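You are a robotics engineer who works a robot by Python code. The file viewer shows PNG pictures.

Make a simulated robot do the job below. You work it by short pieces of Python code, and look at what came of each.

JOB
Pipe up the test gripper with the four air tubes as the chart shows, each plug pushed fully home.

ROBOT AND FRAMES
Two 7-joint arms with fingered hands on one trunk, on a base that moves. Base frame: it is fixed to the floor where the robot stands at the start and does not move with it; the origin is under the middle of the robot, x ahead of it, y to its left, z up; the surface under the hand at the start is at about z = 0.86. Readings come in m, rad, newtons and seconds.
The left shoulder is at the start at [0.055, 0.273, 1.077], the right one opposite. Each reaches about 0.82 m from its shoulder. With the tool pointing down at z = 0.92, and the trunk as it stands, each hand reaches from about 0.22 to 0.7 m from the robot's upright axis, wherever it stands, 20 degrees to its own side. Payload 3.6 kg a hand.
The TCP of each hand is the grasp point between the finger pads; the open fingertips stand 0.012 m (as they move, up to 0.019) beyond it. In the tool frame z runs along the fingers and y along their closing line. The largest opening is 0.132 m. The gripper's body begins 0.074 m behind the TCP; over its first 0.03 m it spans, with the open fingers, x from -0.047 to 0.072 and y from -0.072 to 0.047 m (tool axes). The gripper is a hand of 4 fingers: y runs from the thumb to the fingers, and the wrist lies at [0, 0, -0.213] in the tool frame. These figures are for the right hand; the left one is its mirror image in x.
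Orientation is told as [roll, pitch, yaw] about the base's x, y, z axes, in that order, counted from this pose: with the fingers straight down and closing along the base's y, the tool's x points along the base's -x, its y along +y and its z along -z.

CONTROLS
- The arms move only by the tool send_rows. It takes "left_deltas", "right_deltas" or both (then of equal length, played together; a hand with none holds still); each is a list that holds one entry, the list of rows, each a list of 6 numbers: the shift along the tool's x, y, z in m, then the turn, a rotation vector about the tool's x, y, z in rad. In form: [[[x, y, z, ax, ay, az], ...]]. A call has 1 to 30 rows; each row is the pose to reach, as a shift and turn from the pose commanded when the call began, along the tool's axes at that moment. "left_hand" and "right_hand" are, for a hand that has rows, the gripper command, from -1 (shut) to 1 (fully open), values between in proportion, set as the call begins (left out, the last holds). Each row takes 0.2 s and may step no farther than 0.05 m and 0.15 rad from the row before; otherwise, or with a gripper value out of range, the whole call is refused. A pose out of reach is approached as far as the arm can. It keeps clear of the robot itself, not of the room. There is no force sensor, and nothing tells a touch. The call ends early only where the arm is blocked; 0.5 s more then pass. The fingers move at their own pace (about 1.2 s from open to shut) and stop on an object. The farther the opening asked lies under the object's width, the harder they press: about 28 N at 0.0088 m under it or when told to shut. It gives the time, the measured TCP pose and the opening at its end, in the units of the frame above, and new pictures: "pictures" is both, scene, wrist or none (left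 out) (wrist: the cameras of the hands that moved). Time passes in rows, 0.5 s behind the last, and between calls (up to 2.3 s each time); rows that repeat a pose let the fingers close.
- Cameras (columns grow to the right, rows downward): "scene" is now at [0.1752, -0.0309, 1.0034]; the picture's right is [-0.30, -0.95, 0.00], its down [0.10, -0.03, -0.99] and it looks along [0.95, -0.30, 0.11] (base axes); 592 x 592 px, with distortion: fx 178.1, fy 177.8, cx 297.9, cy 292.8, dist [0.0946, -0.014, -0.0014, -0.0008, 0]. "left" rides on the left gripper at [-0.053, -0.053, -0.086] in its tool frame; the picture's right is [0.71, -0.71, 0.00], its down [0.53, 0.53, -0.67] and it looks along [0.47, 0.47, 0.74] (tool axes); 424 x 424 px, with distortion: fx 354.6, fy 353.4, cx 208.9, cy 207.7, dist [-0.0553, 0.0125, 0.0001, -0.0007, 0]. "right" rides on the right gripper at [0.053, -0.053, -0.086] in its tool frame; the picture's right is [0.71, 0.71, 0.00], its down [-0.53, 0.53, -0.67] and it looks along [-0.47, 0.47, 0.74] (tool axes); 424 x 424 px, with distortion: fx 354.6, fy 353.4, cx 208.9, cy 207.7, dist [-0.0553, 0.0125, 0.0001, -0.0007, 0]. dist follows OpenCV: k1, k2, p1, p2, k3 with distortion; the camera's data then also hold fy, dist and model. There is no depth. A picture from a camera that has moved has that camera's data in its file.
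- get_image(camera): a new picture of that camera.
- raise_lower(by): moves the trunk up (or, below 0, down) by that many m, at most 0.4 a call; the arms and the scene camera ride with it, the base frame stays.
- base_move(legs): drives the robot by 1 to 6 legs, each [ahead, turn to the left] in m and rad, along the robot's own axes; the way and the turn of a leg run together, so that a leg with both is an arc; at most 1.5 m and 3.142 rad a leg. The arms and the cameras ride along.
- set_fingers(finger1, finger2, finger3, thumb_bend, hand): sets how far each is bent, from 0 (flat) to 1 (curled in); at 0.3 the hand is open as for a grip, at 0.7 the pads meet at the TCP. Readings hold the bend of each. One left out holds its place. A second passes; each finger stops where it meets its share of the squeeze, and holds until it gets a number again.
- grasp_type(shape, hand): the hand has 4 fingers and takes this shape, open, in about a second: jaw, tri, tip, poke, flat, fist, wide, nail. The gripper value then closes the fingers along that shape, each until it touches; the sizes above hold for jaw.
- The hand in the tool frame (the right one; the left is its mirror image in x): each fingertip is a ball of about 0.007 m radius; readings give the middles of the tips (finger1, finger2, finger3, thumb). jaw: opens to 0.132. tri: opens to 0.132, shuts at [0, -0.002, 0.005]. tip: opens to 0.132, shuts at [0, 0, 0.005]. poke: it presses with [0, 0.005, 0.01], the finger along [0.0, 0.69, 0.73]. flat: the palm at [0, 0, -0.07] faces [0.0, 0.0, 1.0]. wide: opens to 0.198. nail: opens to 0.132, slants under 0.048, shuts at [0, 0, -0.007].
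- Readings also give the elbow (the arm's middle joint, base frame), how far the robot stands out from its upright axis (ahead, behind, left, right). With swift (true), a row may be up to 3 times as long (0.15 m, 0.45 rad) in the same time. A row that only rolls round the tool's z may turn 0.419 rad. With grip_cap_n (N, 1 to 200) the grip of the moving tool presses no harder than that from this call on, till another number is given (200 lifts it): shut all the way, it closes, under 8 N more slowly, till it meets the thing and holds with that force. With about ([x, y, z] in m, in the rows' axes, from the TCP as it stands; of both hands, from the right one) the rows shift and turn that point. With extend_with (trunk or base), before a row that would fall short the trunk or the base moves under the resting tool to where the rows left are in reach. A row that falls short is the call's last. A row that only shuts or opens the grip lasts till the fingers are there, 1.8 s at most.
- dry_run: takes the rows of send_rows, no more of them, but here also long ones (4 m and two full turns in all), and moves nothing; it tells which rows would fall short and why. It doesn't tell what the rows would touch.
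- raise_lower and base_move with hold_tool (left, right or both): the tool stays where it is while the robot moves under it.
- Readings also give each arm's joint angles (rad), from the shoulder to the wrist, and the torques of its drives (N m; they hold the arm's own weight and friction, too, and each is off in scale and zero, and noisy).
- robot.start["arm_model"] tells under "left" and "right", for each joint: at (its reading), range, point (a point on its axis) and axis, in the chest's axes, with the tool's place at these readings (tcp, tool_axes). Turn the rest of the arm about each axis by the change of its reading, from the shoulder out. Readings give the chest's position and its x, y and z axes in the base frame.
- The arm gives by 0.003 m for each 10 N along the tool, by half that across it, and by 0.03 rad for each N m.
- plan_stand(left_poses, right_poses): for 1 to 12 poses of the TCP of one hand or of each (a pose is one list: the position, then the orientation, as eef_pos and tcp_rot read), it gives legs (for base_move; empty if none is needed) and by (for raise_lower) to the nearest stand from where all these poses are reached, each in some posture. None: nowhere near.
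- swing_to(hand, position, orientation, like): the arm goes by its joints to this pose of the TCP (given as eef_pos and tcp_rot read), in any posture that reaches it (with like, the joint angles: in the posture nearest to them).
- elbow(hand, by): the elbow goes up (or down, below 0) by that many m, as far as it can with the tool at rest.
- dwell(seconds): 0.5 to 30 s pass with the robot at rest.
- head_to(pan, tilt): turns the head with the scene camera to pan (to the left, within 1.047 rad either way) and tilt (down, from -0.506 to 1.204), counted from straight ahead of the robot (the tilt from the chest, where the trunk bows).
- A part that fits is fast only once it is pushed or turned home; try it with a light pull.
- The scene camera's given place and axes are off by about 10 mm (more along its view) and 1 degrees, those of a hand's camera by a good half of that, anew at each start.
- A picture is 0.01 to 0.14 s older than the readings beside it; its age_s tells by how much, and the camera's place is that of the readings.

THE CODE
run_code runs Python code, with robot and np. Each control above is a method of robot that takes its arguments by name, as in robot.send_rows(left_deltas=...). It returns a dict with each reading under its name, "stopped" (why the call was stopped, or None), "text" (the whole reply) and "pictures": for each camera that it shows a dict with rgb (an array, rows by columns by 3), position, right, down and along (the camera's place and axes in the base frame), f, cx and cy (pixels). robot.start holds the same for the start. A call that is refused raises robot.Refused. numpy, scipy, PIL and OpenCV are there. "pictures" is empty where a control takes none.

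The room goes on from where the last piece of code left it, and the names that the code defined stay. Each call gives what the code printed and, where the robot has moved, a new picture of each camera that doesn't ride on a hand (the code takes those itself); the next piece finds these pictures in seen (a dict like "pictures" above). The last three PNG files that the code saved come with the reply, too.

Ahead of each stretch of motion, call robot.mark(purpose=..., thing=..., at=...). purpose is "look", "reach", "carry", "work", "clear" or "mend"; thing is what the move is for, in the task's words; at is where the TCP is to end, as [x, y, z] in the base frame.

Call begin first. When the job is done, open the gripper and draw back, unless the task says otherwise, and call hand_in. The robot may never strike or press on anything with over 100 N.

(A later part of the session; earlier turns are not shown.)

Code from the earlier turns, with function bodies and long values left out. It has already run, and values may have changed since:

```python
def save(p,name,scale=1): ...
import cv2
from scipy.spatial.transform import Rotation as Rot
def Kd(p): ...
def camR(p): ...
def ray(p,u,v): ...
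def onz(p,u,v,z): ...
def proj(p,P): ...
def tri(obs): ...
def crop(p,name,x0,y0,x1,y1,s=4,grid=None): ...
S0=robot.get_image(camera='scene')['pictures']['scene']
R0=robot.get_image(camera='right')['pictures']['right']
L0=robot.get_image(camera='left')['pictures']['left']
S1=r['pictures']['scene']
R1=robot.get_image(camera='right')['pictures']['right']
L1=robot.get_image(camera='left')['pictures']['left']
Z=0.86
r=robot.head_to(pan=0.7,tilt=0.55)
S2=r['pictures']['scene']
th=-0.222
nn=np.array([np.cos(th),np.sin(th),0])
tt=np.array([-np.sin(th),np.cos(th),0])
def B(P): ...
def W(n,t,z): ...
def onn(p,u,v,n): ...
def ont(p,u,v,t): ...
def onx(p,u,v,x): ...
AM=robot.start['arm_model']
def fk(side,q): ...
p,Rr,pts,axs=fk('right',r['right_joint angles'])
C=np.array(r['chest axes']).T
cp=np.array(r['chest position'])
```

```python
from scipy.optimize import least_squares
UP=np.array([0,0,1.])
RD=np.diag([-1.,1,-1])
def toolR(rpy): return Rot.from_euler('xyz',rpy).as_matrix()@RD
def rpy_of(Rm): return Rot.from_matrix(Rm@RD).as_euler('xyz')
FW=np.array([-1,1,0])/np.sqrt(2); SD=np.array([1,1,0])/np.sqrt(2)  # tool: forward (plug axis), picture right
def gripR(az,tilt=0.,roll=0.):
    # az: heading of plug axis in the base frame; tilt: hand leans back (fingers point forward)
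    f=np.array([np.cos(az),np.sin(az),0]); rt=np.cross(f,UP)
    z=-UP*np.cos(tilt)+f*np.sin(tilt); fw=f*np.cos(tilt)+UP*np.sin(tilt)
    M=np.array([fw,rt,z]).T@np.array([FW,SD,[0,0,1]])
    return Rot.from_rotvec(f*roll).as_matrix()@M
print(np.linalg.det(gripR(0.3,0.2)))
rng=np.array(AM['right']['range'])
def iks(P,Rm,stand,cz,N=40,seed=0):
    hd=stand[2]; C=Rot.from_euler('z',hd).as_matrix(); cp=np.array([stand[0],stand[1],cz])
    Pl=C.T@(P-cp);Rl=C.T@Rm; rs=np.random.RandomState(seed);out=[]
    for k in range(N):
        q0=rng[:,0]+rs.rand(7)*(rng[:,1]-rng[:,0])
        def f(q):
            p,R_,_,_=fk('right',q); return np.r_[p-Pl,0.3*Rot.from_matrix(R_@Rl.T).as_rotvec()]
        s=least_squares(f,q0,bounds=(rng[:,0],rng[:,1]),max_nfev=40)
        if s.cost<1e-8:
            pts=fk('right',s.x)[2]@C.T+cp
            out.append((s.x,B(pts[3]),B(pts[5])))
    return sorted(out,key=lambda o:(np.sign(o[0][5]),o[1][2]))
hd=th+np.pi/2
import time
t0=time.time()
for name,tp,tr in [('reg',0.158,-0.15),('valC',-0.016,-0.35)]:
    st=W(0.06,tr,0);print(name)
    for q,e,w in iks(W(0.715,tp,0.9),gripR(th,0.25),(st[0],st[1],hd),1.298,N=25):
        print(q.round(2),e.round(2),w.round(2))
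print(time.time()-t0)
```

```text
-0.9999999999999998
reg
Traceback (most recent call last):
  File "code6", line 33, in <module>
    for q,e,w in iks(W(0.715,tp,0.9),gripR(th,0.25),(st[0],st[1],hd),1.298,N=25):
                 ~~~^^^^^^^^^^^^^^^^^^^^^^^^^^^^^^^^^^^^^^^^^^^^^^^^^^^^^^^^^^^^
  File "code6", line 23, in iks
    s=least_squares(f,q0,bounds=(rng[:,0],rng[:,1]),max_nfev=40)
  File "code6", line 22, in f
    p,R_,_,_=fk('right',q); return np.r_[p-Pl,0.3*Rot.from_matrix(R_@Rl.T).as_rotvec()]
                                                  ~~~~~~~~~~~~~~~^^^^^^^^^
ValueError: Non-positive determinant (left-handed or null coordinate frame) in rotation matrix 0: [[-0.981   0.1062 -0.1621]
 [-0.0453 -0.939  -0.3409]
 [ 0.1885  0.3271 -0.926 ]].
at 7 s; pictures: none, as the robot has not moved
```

```python
def gripR(az,tilt=0.,roll=0.):
    f=np.array([np.cos(az),np.sin(az),0]); lf=np.cross(UP,f)
    z=-UP*np.cos(tilt)+f*np.sin(tilt); fw=f*np.cos(tilt)+UP*np.sin(tilt)
    M=np.array([fw,lf,z]).T@np.array([FW,SD,[0,0,1]])
    return Rot.from_rotvec(f*roll).as_matrix()@M
print(np.linalg.det(gripR(0.3,0.2)),rpy_of(gripR(np.pi/4)))
t0=time.time()
for name,tp,tr in [('reg',0.158,-0.15),('reg',0.158,0.2),('valC',-0.016,-0.4),('jet',-0.43,-0.4)]:
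    st=W(0.06,tr,0);print(name,tr)
    for q,e,w in iks(W(0.715,tp,0.9),gripR(th,0.2),(st[0],st[1],hd),1.298,N=25):
        print(q.round(2),e.round(2),w.round(2))
print(time.time()-t0)
```

```text
0.9999999999999998 [ 0.  0. -0.]
reg -0.15
[ 0.12  0.5   0.66  1.51  0.16 -1.79  0.13] [ 0.51 -0.07  1.04] [0.67 0.16 1.11]
[ 0.54  0.19  1.26  1.53 -0.51 -1.69 -0.44] [0.41 0.05 1.05] [0.67 0.16 1.11]
[-0.07  0.94  0.17  1.5   0.74 -1.56  0.6 ] [ 0.6  -0.12  1.12] [0.67 0.16 1.11]
[ 0.89  1.61 -1.73  1.53  1.51 -0.72  1.01] [ 0.64 -0.03  1.32] [0.67 0.16 1.11]
[ 0.9   1.61 -1.75  1.53  1.52 -0.72  1.01] [ 0.64 -0.03  1.32] [0.67 0.16 1.11]
[0.37 0.26 1.04 1.52 2.86 1.77 2.89] [0.44 0.   1.03] [0.67 0.16 1.11]
[1.45 0.56 2.56 1.51 1.64 0.71 2.07] [0.45 0.18 1.29] [0.67 0.16 1.11]
[ 0.89  1.61 -1.74  1.53 -1.63  0.72 -2.14] [ 0.64 -0.03  1.32] [0.67 0.16 1.11]
reg 0.2
[-0.63  0.21  1.15  1.94  0.58 -1.66 -0.28] [0.42 0.03 1.05] [0.67 0.16 1.11]
[0.63 0.53 2.39 1.93 2.49 1.61 1.36] [0.5  0.39 1.09] [0.67 0.16 1.11]
[0.81 0.76 2.56 1.92 2.32 1.4  1.13] [0.55 0.41 1.15] [0.67 0.16 1.11]
[-1.09  1.97 -0.7   1.92  2.29  0.3   0.1 ] [0.64 0.22 1.39] [0.67 0.16 1.11]
[2.46 1.91 2.04 1.82 2.25 0.28 0.05] [0.64 0.22 1.39] [0.67 0.16 1.11]
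[2.9  1.91 1.61 1.81 2.29 0.27 0.03] [0.64 0.22 1.39] [0.67 0.16 1.11]
[-0.39  1.96 -1.38  1.95  2.32  0.28  0.02] [0.64 0.22 1.39] [0.67 0.16 1.11]
[ 0.01  1.96 -1.78  1.95  2.32  0.27 -0.02] [0.64 0.21 1.39] [0.67 0.16 1.11]
valC -0.4
[ 0.3   0.61  0.46  1.23  0.22 -1.69  0.26] [ 0.53 -0.26  1.07] [ 0.67 -0.02  1.11]
[ 0.28  0.65  0.41  1.23  0.29 -1.68  0.31] [ 0.54 -0.27  1.08] [ 0.67 -0.02  1.11]
[ 0.66  1.4  -1.21  1.25  1.45 -1.    0.87] [ 0.63 -0.26  1.26] [ 0.67 -0.02  1.11]
[ 0.95  1.42 -1.67  1.25  1.63 -0.84  0.87] [ 0.62 -0.23  1.29] [ 0.67 -0.02  1.11]
[ 0.91  1.42 -1.62  1.25 -1.53  0.86 -2.27] [ 0.63 -0.24  1.29] [ 0.67 -0.02  1.11]
jet -0.4
[-0.36  0.13  1.38  1.95  0.35 -1.81 -0.53] [ 0.41 -0.49  1.01] [ 0.67 -0.43  1.11]
[-0.57  0.2   1.17  1.95  0.53 -1.71 -0.31] [ 0.42 -0.55  1.04] [ 0.67 -0.43  1.11]
[ 0.2   1.97 -1.93  1.95 -0.7  -0.24  2.99] [ 0.64 -0.39  1.39] [ 0.67 -0.43  1.11]
[0.63 0.48 2.35 1.94 2.51 1.63 1.42] [ 0.49 -0.21  1.08] [ 0.67 -0.43  1.11]
[-1.14  0.7   0.62  1.93 -2.2   1.13 -2.83] [ 0.51 -0.64  1.22] [ 0.67 -0.43  1.11]
[-1.15  0.71  0.61  1.93 -2.19  1.12 -2.82] [ 0.51 -0.64  1.22] [ 0.67 -0.43  1.11]
[-1.01  1.98 -0.74  1.93  2.37  0.28  0.03] [ 0.64 -0.37  1.39] [ 0.67 -0.43  1.11]
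[ 2.39  1.9   2.14  1.83  2.34  0.25 -0.03] [ 0.64 -0.38  1.39] [ 0.67 -0.43  1.11]
[-0.79  1.97 -0.96  1.94  2.4   0.27 -0.02] [ 0.64 -0.38  1.39] [ 0.67 -0.43  1.11]
[-0.57  1.97 -1.17  1.95  2.41  0.26 -0.05] [ 0.64 -0.38  1.39] [ 0.67 -0.43  1.11]
[ 2.96  1.9   1.59  1.82  2.4   0.24 -0.08] [ 0.64 -0.38  1.39] [ 0.67 -0.43  1.11]
25.84746289253235
at 7 s; pictures: none, as the robot has not moved
```

```python
ST={'r':r}
def upd(r):
    ST['r']=r; return r
def pose(side='right'):
    r=ST['r']; return np.array(r[side+'_eef_pos']),toolR(r[side+'_tcp_rot'])
def show(r=None):
    r=r or ST['r']
    p,Rm=np.array(r['right_eef_pos']),toolR(r['right_tcp_rot']); f=Rm@FW
    print('t',r['clock'],'stopped',r['stopped'],'| tcp B',B(p),'az',round(np.degrees(np.arctan2(f@tt,f@nn)),1),'tilt',round(np.degrees(np.arcsin(f[2])),1),'roll',round(np.degrees(np.arcsin((Rm@SD)[2])),1),'gap',r['right_finger_gap'])
    x,y,h=r['robot x, y, heading']
    print('  q',r['right_joint angles'],'elbow',B(r['right_elbow']),'base',B([x,y,0])[:2],round(np.degrees(h-hd),2),'chest z',r['chest position'][2])
from scipy.interpolate import PchipInterpolator
def path(wps,step=0.04,astep=0.12,start=None,ease=True,nmin=2):
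    p0,R0_=start or pose()
    Ps=[p0]+[np.array(w[0],float) for w in wps];Rs=[R0_]+[w[1] for w in wps]
    rv=[np.zeros(3)];d=[0]
    for i in range(1,len(Ps)):
        a=np.linalg.norm(Rot.from_matrix(Rs[i]@Rs[i-1].T).as_rotvec())
        d.append(d[-1]+max(np.linalg.norm(Ps[i]-Ps[i-1])/step,a/astep,1e-3))
    d=np.array(d)
    from scipy.spatial.transform import Slerp
    sl=Slerp(d,Rot.from_matrix(np.array(Rs))); pi=PchipInterpolator(d,np.array(Ps))
    N=max(nmin,int(np.ceil(d[-1]))+(2 if ease else 0))
    while True:
        w=np.ones(N)
        if ease and N>=4: w[0]=.5;w[-1]=.35;w[-2]=.75
        s=np.cumsum(w)/w.sum()*d[-1]; s[-1]=d[-1]; s=np.minimum(s,d[-1])
        P=pi(s);RR=sl(s).as_matrix()
        PP=np.vstack([p0,P]);RRR=[R0_]+list(RR)
        if np.linalg.norm(np.diff(PP,axis=0),axis=1).max()<0.049 and max(np.linalg.norm(Rot.from_matrix(RRR[i+1]@RRR[i].T).as_rotvec()) for i in range(N))<0.147: break
        N+=1
    return list(zip(P,RR))
def rows_of(seq,start=None):
    p0,R0_=start or pose()
    return [[float(x) for x in np.r_[R0_.T@(p-p0),Rot.from_matrix(R0_.T@Rm).as_rotvec()]] for p,Rm in seq]
def go(wps,hand=None,step=0.04,astep=0.12,dry=False,ease=True,nmin=2,**kw):
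    seq=path(wps,step,astep,ease=ease,nmin=nmin)
    if dry:
        k=max(1,int(np.ceil(len(seq)/30))); s=seq[::-1][::k][::-1]
        print(len(seq),'rows;',robot.dry_run(right_deltas=[rows_of(s)])['text']); return
    nch=int(np.ceil(len(seq)/30)); per=int(np.ceil(len(seq)/nch))
    for i in range(0,len(seq),per):
        a=dict(right_deltas=[rows_of(seq[i:i+per])],**kw)
        if hand is not None and i==0: a['right_hand']=float(hand)
        r=upd(robot.send_rows(**a))
        if r['stopped']: print('STOP',r['stopped']);break
    show(); return r
PICS={}
def pic(name,cam='right',s=2,rot=True):
    r=robot.get_image(camera=cam);p=dict(r['pictures'][cam])
    rr=ST['r']; p['tcp']=pose(); p['tips']=np.array(rr['right_fingertips']); p['stand']=rr['robot x, y, heading']
    PICS[name]=p
    if s: save(p,name+'.png',s)
    return p
p,Rm=pose()
robot.mark(purpose='reach',thing='black air tube',at=W(0.46,-0.55,1.25).tolist())
go([(p+[0,0,-0.17],Rm)])
al=np.arctan2(0.06,0.85)
r=upd(robot.base_move(legs=[[0,float(hd+2*al+0.002)],[-0.853,float(-2*al)]]))
show();print(r['stands out'])
r=upd(robot.head_to(pan=-1.0,tilt=0.55))
S3=pic('S3','scene');R3=pic('R3')
```

```text
t 9.2 stopped None | tcp B [ 0.3813 -0.3255  1.2488] az 57.7 tilt 0.0 roll 0.0 gap 0.132
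  q [0.094, 2.199, 0.131, 2.126, -0.92, 1.424, 2.117] elbow [ 0.1563 -0.5092  1.4879] base [0.0001 0.0006] -77.39 chest z 1.2977
t 18.0 stopped None | tcp B [ 0.4701 -0.5396  1.2487] az 134.6 tilt -0.1 roll 0.0 gap 0.132
  q [0.089, 2.203, 0.134, 2.124, -0.916, 1.421, 2.117] elbow [ 0.5975 -0.8007  1.4875] base [ 0.0644 -0.8406] -0.45 chest z 1.2986
[0.501, 0.26, 0.345, 0.61]
at 20 s; pictures: scene, S3.png, R3.png
```

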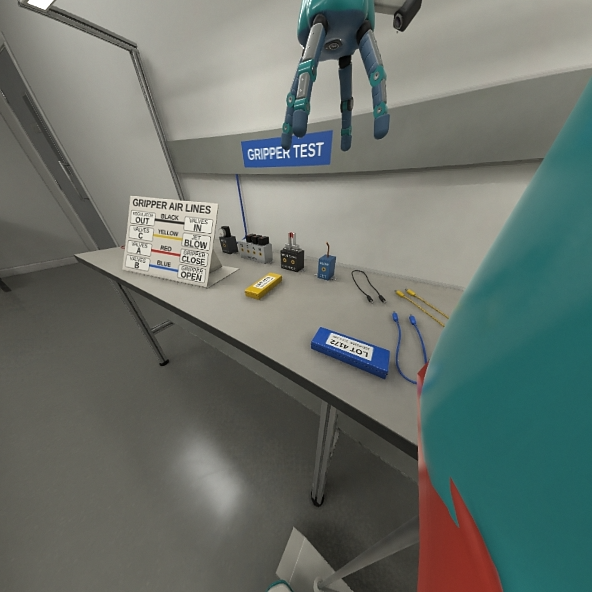

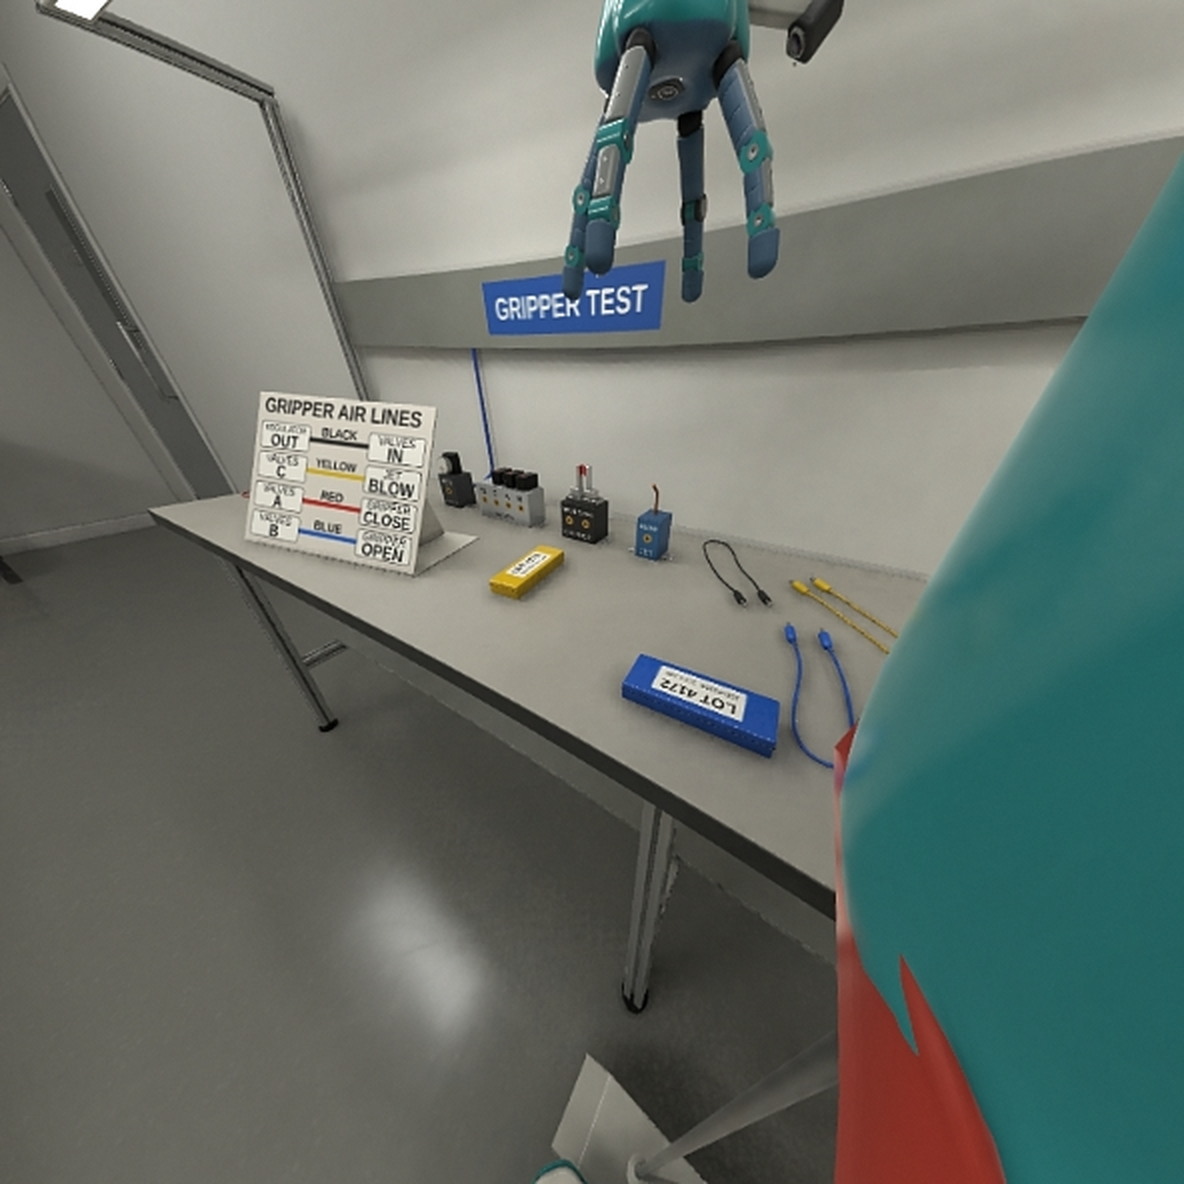

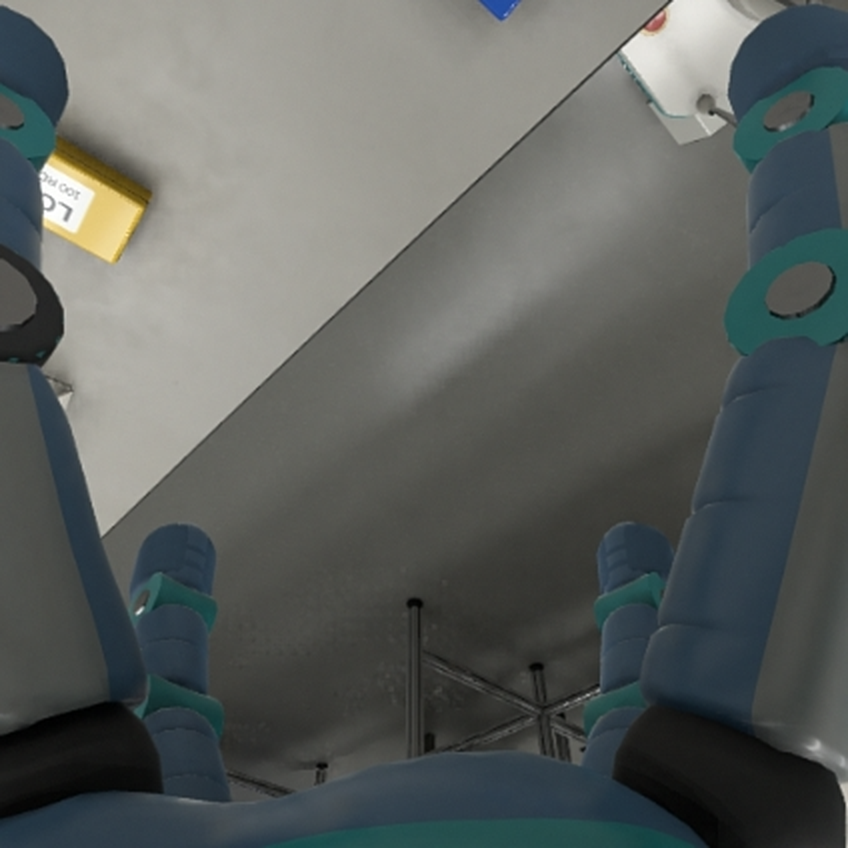

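```python
crop(S3,'c.png',335,250,445,335,10,10)
crop(S3,'d.png',210,215,345,290,8,10)
for n,(u,v) in dict(k1r=(734,591),k1t=(746,608),k2r=(758,590),k2t=(773,606),kU=(715,541),y1=(800,588),y2=(821,584),b1=(790,633),b2=(825,640),bU=(830,766),leg=(635,1005)).items(): print(n,B(onz(S3,u/2,v/2,.867 if n!='leg' else 0.01)))
print(B(tri([(S3,647/2,539/2),(S1,362/1,245.3/1),(S0,839/2,694/2)])[0]))
print(B(onz(S3,589/2,1054/2,0.13)),B(onz(S3,552/2,1145/2,0.15)))
```

```text
k1r [ 0.706  -0.6308  0.867 ]
k1t [ 0.6654 -0.6588  0.867 ]
k2r [ 0.7301 -0.6629  0.867 ]
k2t [ 0.693  -0.6919  0.867 ]
kU [ 0.8896 -0.5445  0.867 ]
y1 [ 0.7729 -0.7187  0.867 ]
y2 [ 0.805  -0.7455  0.867 ]
b1 [ 0.6347 -0.723   0.867 ]
b2 [ 0.6434 -0.7631  0.867 ]
bU [ 0.4429 -0.7797  0.867 ]
leg [ 0.3948 -0.6535  0.01  ]
[ 0.763  -0.4428  0.8935]
[ 0.2795 -0.6149  0.13  ] [ 0.1811 -0.6131  0.15  ]
at 20 s; pictures: c.png, d.png
```

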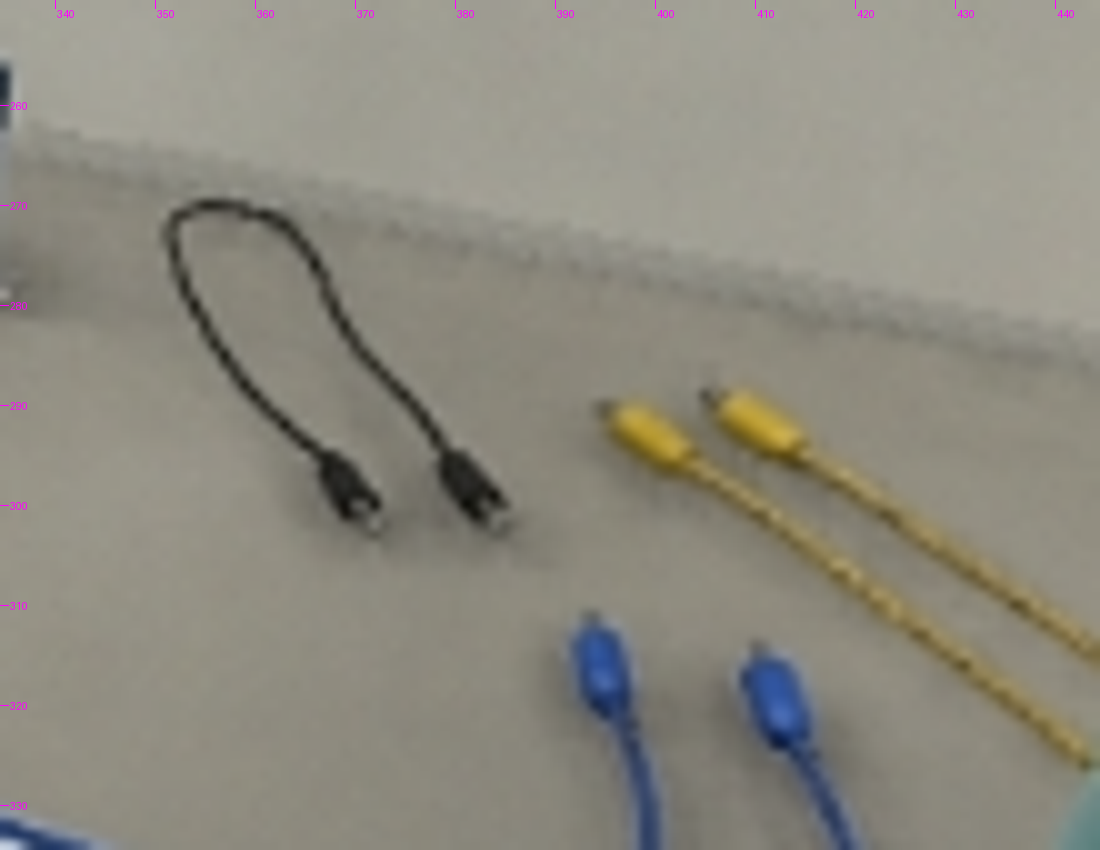

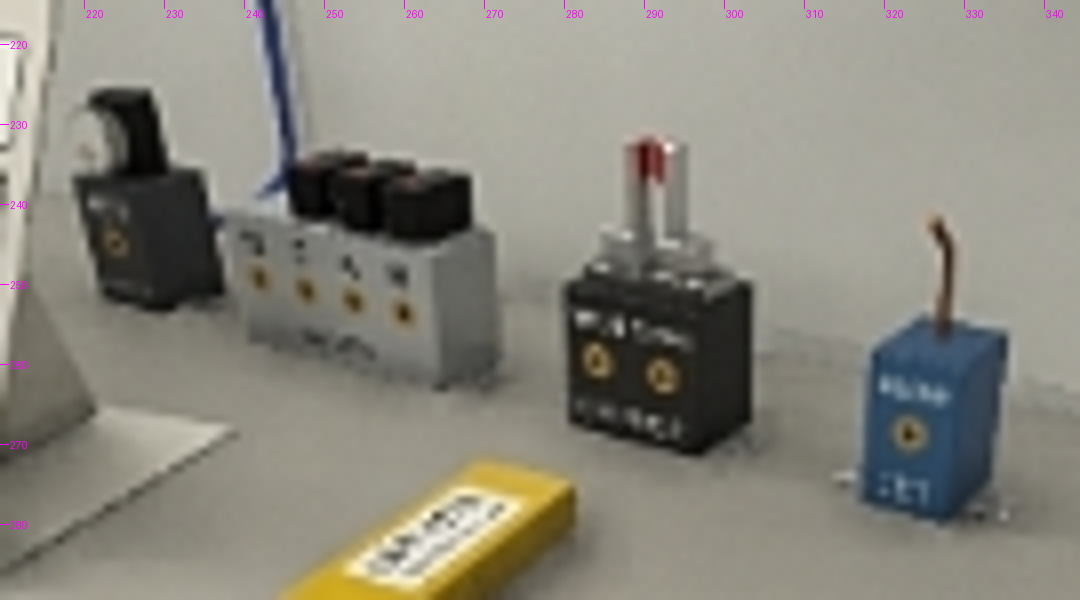

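```python
def G(azdeg,tilt=0.,roll=0.): return gripR(th+np.radians(azdeg),np.radians(tilt),np.radians(roll))
def gv(op): return float(np.clip(-1+2*op/0.132,-1,1))
wp=[(W(0.64,-0.60,1.12),G(190)),(W(0.705,-0.632,0.99),G(215))]
go(wp,dry=True)
```

```text
14 rows; every row is in reach
right fingertips at the last pose, as now bent (base frame): [[0.615, -0.799, 0.985], [0.521, -0.837, 0.985], [0.482, -0.743, 0.985], [0.577, -0.704, 0.985]]
at 20 s; pictures: scene
```

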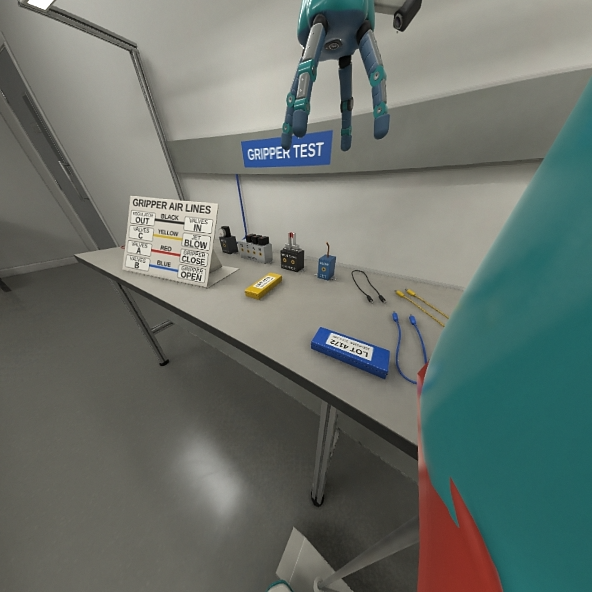

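```python
robot.mark(purpose='reach',thing='first plug of the black air tube',at=W(0.69,-0.642,0.872).tolist())
go(wp,hand=gv(0.044))
print(ST['r']['right_fingertips'],ST['r']['right_bend'])
R4=pic('R4');S4=pic('S4','scene',0)
crop(S4,'c.png',320,170,450,335,6,10)
```

```text
t 23.3 stopped None | tcp B [ 0.7045 -0.6306  0.9905] az -144.9 tilt 0.2 roll 0.2 gap 0.0434
  q [0.475, 2.033, -1.337, 1.829, -1.189, 0.716, -0.031] elbow [ 0.6363 -0.8169  1.4145] base [ 0.0644 -0.8406] -0.45 chest z 1.2991
[[0.0289, 0.0001, 0.0056], [-0.0003, 0.0286, 0.0052], [-0.0282, -0.0003, 0.005], [0.0007, -0.0288, 0.0062]] [0.57, 0.57, 0.57, 0.57]
at 23 s; pictures: scene, R4.png, c.png
```

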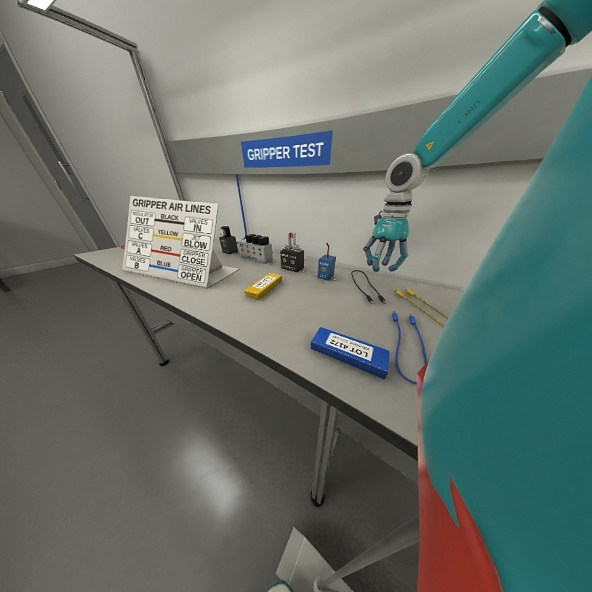

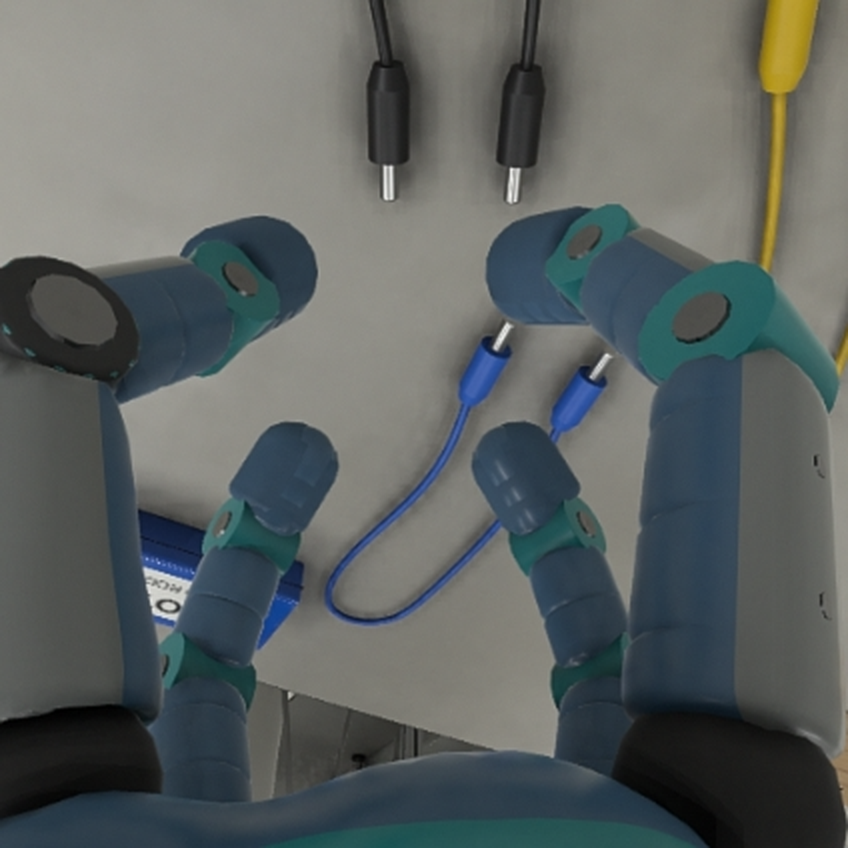

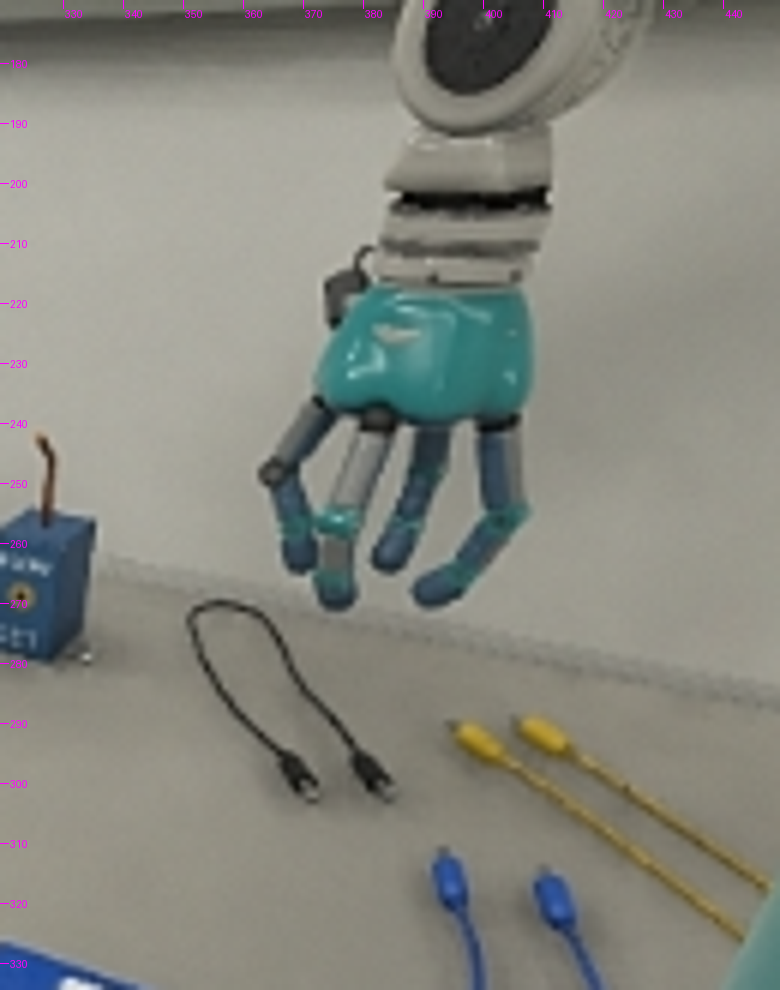

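```python
crop(R4,'a.png',170,20,290,115,9,5)
crop(R4,'b.png',80,90,330,290,4,10)
crop(R3,'c.png',50,245,350,330,4,10)
for P in (R4,R3):
    p,Rm=P['tcp']; print(Rm.T@(P['position']-p)); print(Rm.T@camR(P))
for n,(u,v) in dict(rear=(386,62),cylrear=(388,85),front=(389,160),tip=(389,198),l=(367,125),r=(410,125),sl=(381,185),sr=(396,185),tip2=(513,201)).items(): print(n,B(onz(R4,u/2-.25,v/2-.25,.8665)))
```

```text
[ 0.054  -0.0537 -0.0849]
[[ 0.7065 -0.5267 -0.4726]
 [ 0.7077  0.5253  0.4725]
 [-0.0006 -0.6683  0.7439]]
[ 0.0522 -0.0537 -0.0864]
[[ 0.7059 -0.5264 -0.4739]
 [ 0.7083  0.5251  0.4718]
 [ 0.0005 -0.6687  0.7435]]
rear [ 0.716  -0.6126  0.8665]
cylrear [ 0.7112 -0.6164  0.8665]
front [ 0.6932 -0.6287  0.8665]
tip [ 0.683  -0.6354  0.8665]
l [ 0.6983 -0.6176  0.8665]
r [ 0.7054 -0.6279  0.8665]
sl [ 0.6851 -0.6311  0.8665]
sr [ 0.6878 -0.6348  0.8665]
tip2 [ 0.7044 -0.6677  0.8665]
at 23 s; pictures: a.png, b.png, c.png
```

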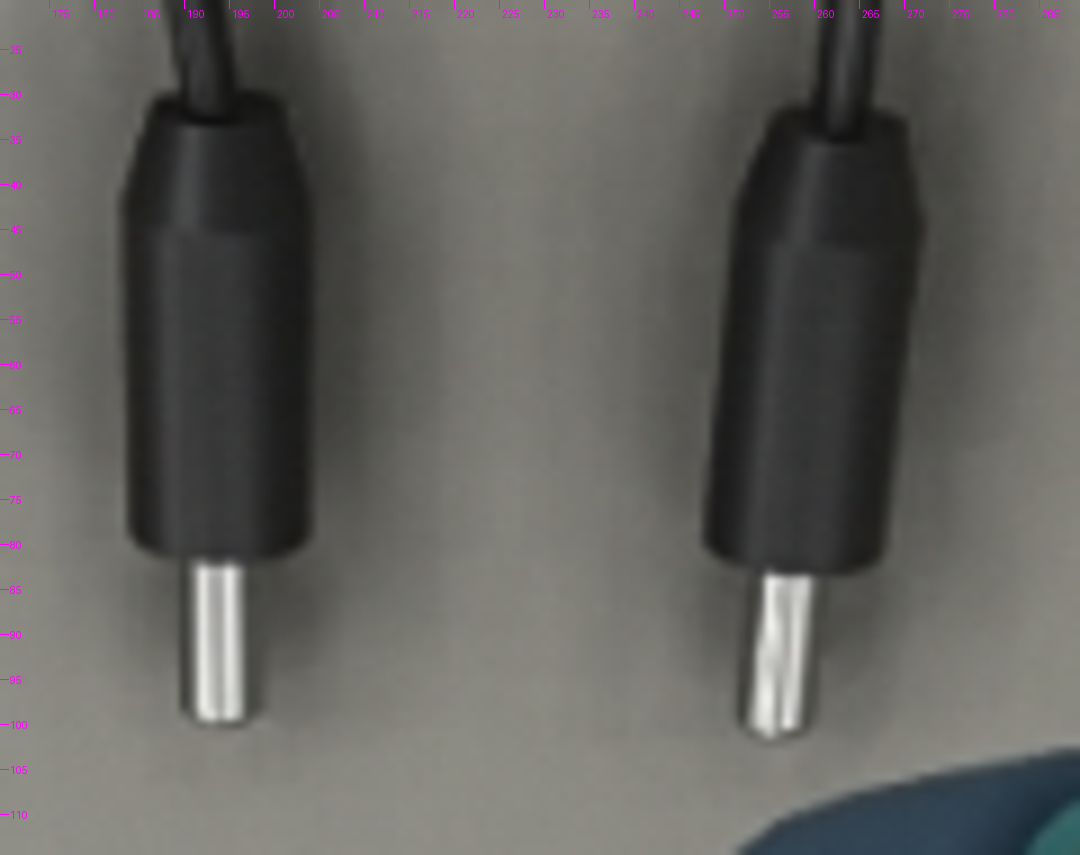

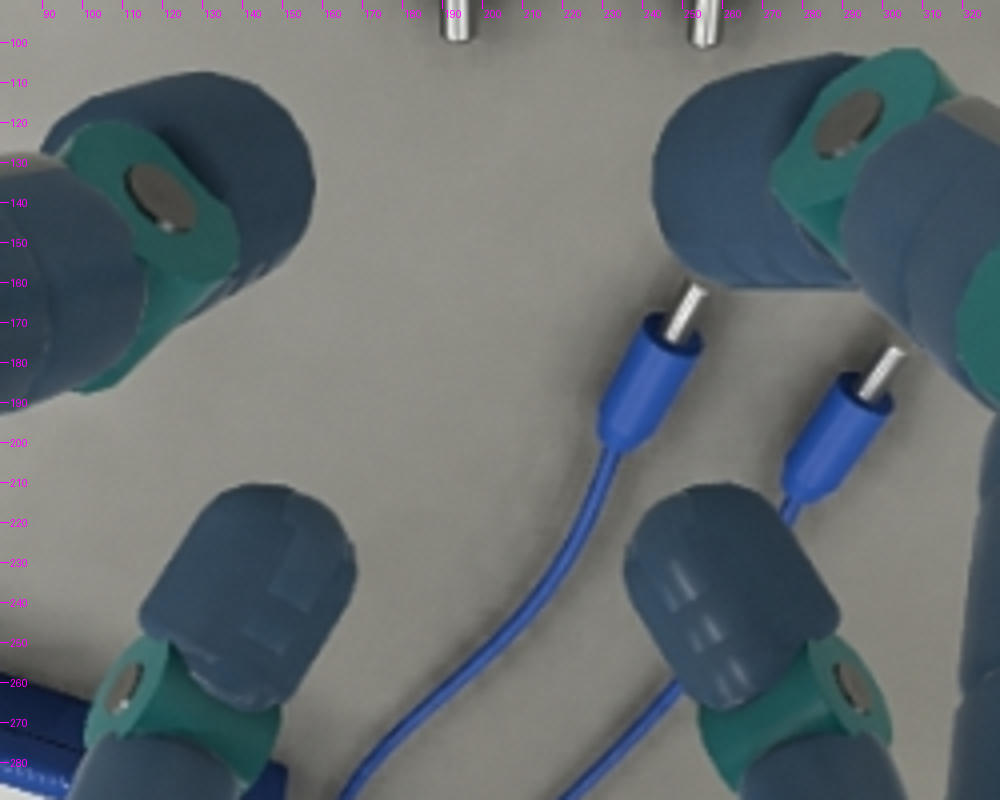

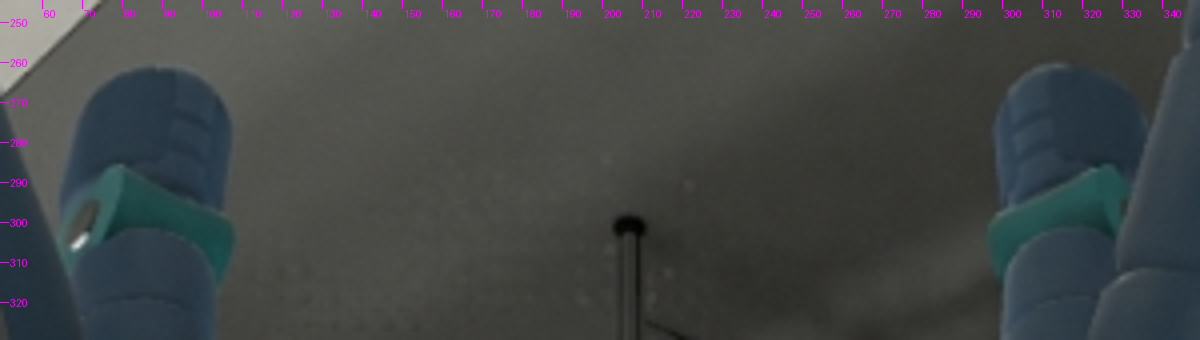

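```python
CP0=np.array([0.053,-0.053,-0.086]); 
p,Rm=R4['tcp']; CR0=(Rm.T@camR(R4)+R3['tcp'][1].T@camR(R3))/2
u_,s_,v_=np.linalg.svd(CR0);CR0=u_@v_
K_,D_=Kd(R4)
def projT(P,cp,cr):
    c=(np.atleast_2d(P)-cp)@cr
    return cv2.projectPoints(c,np.zeros(3),np.zeros(3),K_,D_)[0].reshape(-1,2),c
tipobs=[((0,-0.0288,0.0053),(131.5,134)),((0.0288,0,0.0053),(269,135)),((-0.0286,0,0.0053),(147,232)),((0,0.0286,0.0053),(257,231.5)),((-0.072,0,0.0048),(88,280)),((0,0.072,0.0048),(317,279.5))]
P=np.array([o[0] for o in tipobs]);U=np.array([o[1] for o in tipobs])
print(projT(P,CP0,CR0)[0]-U)
def f(x):
    return np.r_[((projT(P,CP0+x[:3],Rot.from_rotvec(x[3:]).as_matrix()@CR0)[0]-U)/1.5).ravel(),x[:3]/0.005,x[3:]/0.009]
s=least_squares(f,np.zeros(6));print(s.x,s.fun.round(1))
CP=CP0+s.x[:3];CR=Rot.from_rotvec(s.x[3:]).as_matrix()@CR0
print('offset along fw, side, z',s.x[:3]@FW,s.x[:3]@SD,s.x[2])
print(np.sqrt(np.diag(np.linalg.inv(s.jac.T@s.jac))))
print('radius',np.linalg.norm(P-CP,axis=1)*np.array([27,26.5,21.5,21.5,19.5,19.5])/354)
# finger joints from R4: intersect with finger plane
def rayT(u,v):
    x=cv2.undistortPointsIter(np.array([[[u,v]]],float),K_,D_,None,None,(3,100,1e-9))[0,0]
    r=CR@np.array([x[0],x[1],1.]);return r/np.linalg.norm(r)
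def onT(u,v,nrm,d):
    r=rayT(u,v);nrm=np.array(nrm,float);return CP+r*(d-CP@nrm)/(r@nrm)
print('f1 DIP',onT(292,120,[0,1,0],-0.008),'PIP',onT(350,158,[0,1,0],-0.009))
print('th DIP',onT(119,139,[1,0,0],0.008),'PIP',onT(36,156,[1,0,0],0.009))
print('f2 DIP',onT(293,261,[1,0,0],0.008),'f3 DIP',onT(111,261,[0,1,0],-0.008),'PIP',onT(86,329,[0,1,0],-0.009))
```

```text
[[ 8.7006  4.8596]
 [ 8.969   3.7492]
 [ 7.7549  1.9033]
 [ 6.6267  2.2954]
 [ 3.1603  3.8543]
 [10.2019  4.0958]]
[ 0.0017  0.0016 -0.0018 -0.0016  0.0006 -0.0024] [ 0.5  1.  -0.5  0.4  0.7 -1.2 -0.8 -0.9 -1.5  0.1  1.8  0.3  0.3  0.3 -0.4 -0.2  0.1 -0.3]
offset along fw, side, z -7.62164102708238e-05 0.0023693515031528575 -0.0018451997067646618
[0.0008 0.0008 0.0011 0.0071 0.0071 0.005 ]
radius [0.0084 0.0082 0.0082 0.0082 0.0091 0.009 ]
f1 DIP [ 0.04   -0.008  -0.0104] PIP [ 0.0478 -0.009  -0.0359]
th DIP [ 0.008  -0.0351 -0.0135] PIP [ 0.009  -0.0484 -0.036 ]
f2 DIP [ 0.008   0.0368 -0.0095] f3 DIP [-0.0358 -0.008  -0.0101] PIP [-0.0387 -0.009  -0.0349]
at 23 s; pictures: none, as the robot has not moved
```

```python
r=upd(robot.grasp_type(shape='wide',hand='right'));print(r['right_fingertips'],r['right_bend'],r['right_finger_gap'],r['right_eef_pos'])
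r=upd(robot.set_fingers(finger2=0.56,finger3=0.56,hand='right'));print(r['right_fingertips'],r['right_bend'],r['right_finger_gap'],r['right_eef_pos'])
R5=pic('R5');S5=pic('S5','scene',0)
print(R5['position'],R4['position'])
crop(S5,'c.png',320,170,450,335,6,10)
```

```text
[[0.1012, -0.0009, -0.015], [-0.0002, 0.1007, -0.015], [-0.1016, 0.0003, -0.0144], [-0.0001, -0.1029, -0.0171]] [0.0, 0.0, 0.0, 0.07] 0.1952 [0.548, -0.7693, 0.9918]
[[0.1012, -0.0003, -0.0157], [0.0003, 0.0695, 0.0083], [-0.0684, 0.0002, 0.0081], [-0.0001, -0.1047, -0.0177]] [0.0, 0.31, 0.31, 0.02] 0.1307 [0.548, -0.7693, 0.9918]
[ 0.619  -0.7405  1.0769] [ 0.619  -0.7412  1.0752]
at 25 s; pictures: scene, R5.png, c.png
```

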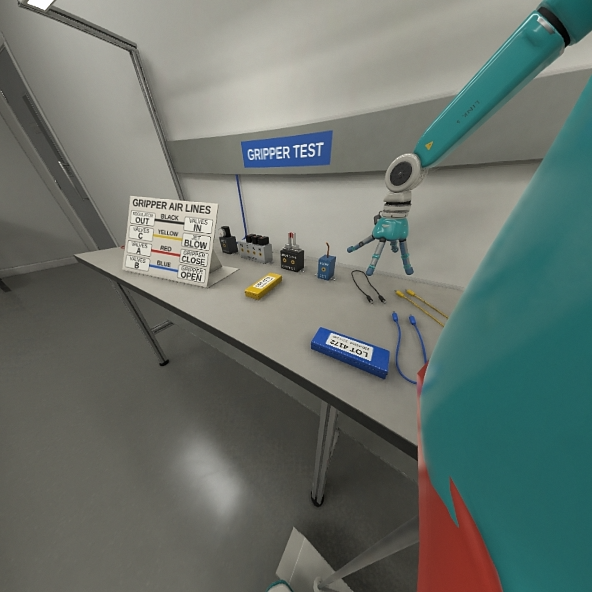

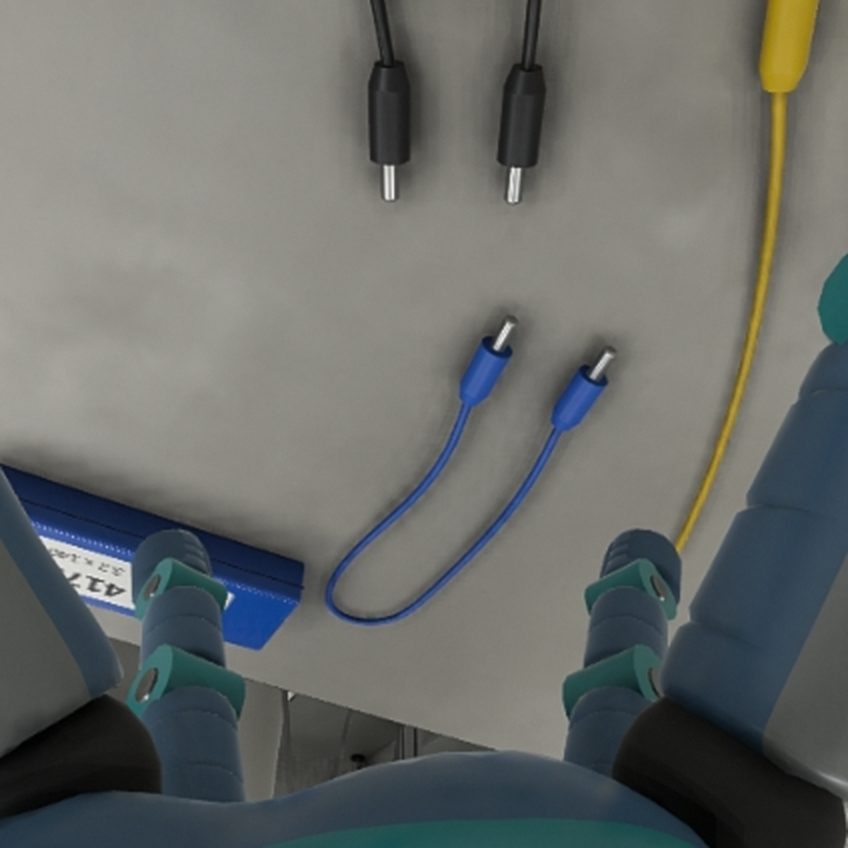

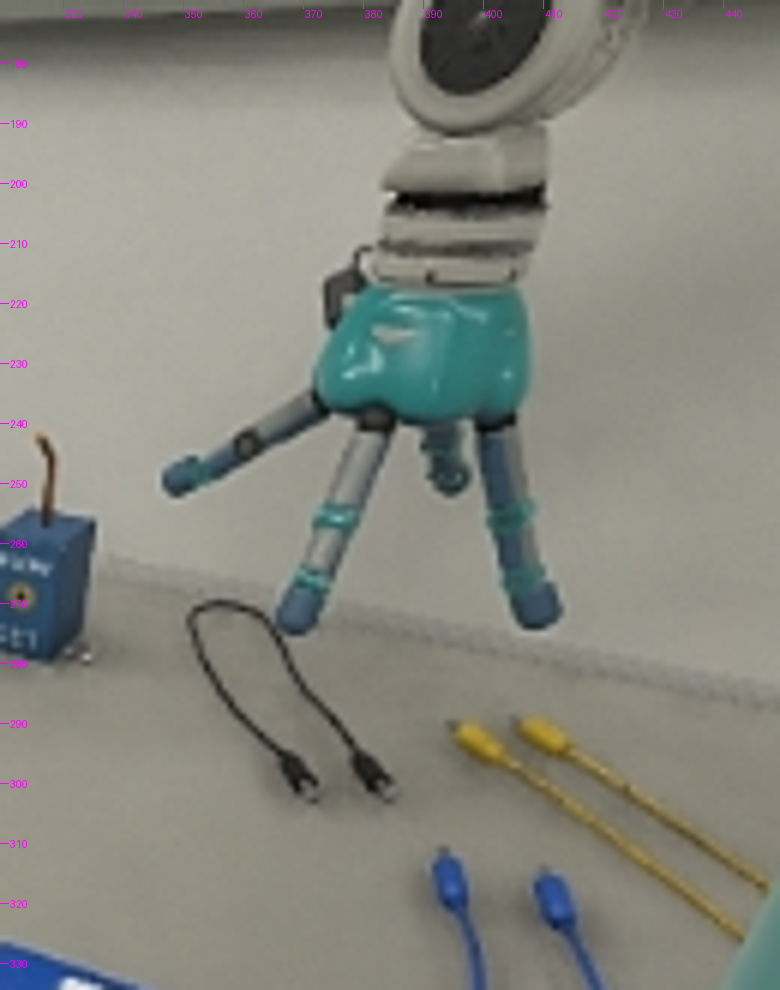

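```python
def cal(P):
    p,Rm=P['tcp']; Rc=camR(P)@CR0.T
    Ra=Rot.from_matrix(np.array([Rm,Rc])).mean().as_matrix()
    pa=(p+np.array(P['position'])-Ra@CP0)/2
    Q=dict(P);M=Ra@CR
    Q.update(position=pa+Ra@CP,right=M[:,0],down=M[:,1],along=M[:,2],pa=pa,Ra=Ra);return Q
PIN=FW*0.0135+np.array([0,0,0.0055])
def at_pin(P,Rm): return (np.array(P)-Rm@PIN,Rm)
ZP=0.8665
def azof(v): return np.degrees(np.arctan2(v@tt,v@nn))
for Q in (cal(R4),cal(R5)):
    a=onz(Q,193.3,31.5,ZP);b=onz(Q,194,99,ZP);c=onz(Q,193.8,78.5,ZP)
    print(B(a),B(c),B(b),azof(b-a),np.linalg.norm(b-a),np.linalg.norm(b-c))
d=(b-a)/np.linalg.norm(b-a);gp=c-0.0175*d;azk=azof(d)
go([at_pin(gp+[0,0,0.04]-0.008*d,G(azk,12))])
print(ST['r']['right_fingertips'],ST['r']['right_bend'])
R6=pic('R6');S6=pic('S6','scene',0)
crop(S6,'c.png',320,190,450,335,6,10)
```

```text
[ 0.7161 -0.6159  0.8665] [ 0.6937 -0.6311  0.8665] [ 0.6827 -0.6386  0.8665] -145.81159030576512 0.04038767505401444 0.013299085340219636
[ 0.7154 -0.6152  0.8665] [ 0.6928 -0.6306  0.8665] [ 0.6817 -0.6381  0.8665] -145.81700486544113 0.040672422864530704 0.01339264306397597
t 26.7 stopped None | tcp B [ 0.7267 -0.6079  0.9083] az -145.8 tilt 11.8 roll -0.3 gap 0.1311
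  q [0.466, 1.67, -1.333, 1.332, -0.983, 0.944, -0.309] elbow [ 0.6559 -0.7695  1.3177] base [ 0.0644 -0.8406] -0.45 chest z 1.2991
[[0.1012, -0.0003, -0.0157], [0.0006, 0.0616, 0.011], [-0.0624, -0.0001, 0.0109], [0.0003, -0.1052, -0.0197]] [0.0, 0.34, 0.35, 0.02]
at 27 s; pictures: scene, R6.png, c.png
```

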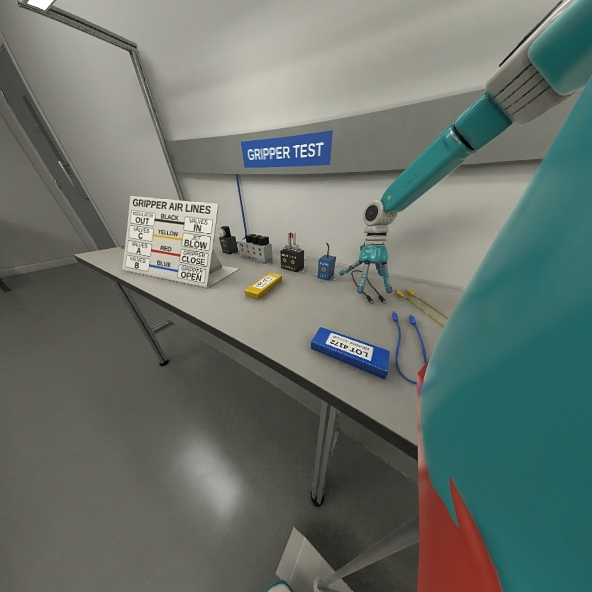

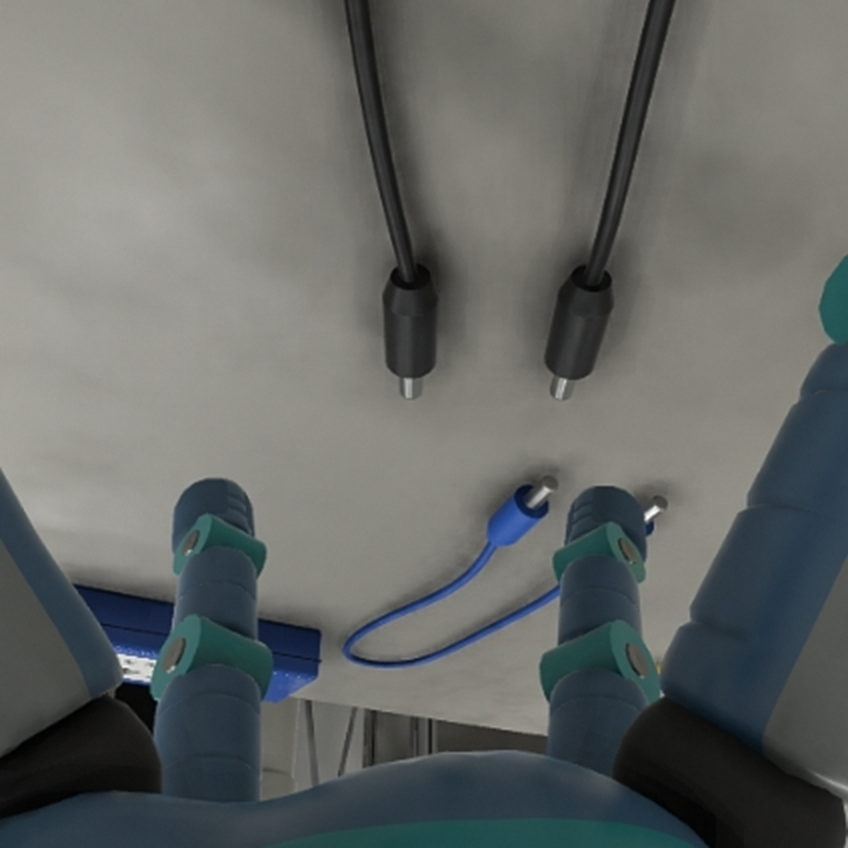

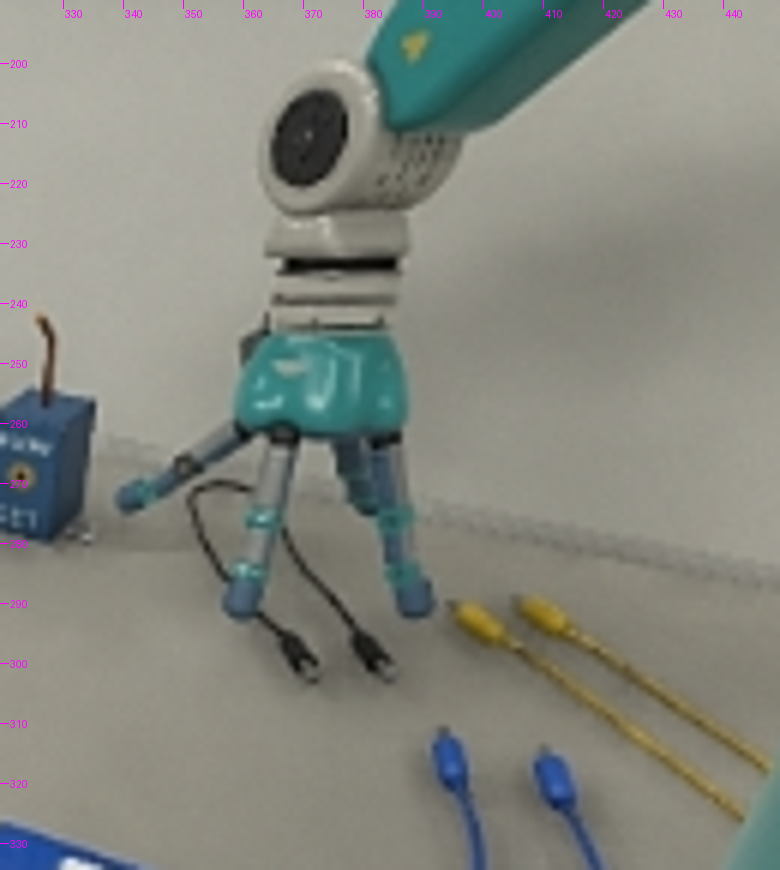

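```python
r=upd(robot.set_fingers(finger2=0.57,finger3=0.57,hand='right'));print(r['right_fingertips'],r['right_bend'],r['right_finger_gap'],r['right_eef_pos'])
R7=pic('R7');S7=pic('S7','scene',0)
crop(S7,'c.png',320,190,450,335,6,10)
crop(R6,'a.png',180,120,320,215,8,5)
```

```text
[[0.1012, -0.0003, -0.0157], [-0.0002, 0.0614, 0.011], [-0.057, -0.0003, 0.0113], [0.0003, -0.1052, -0.0197]] [0.0, 0.35, 0.38, 0.02] 0.1311 [0.5751, -0.7533, 0.9083]
at 28 s; pictures: scene, R7.png, c.png, a.png
```

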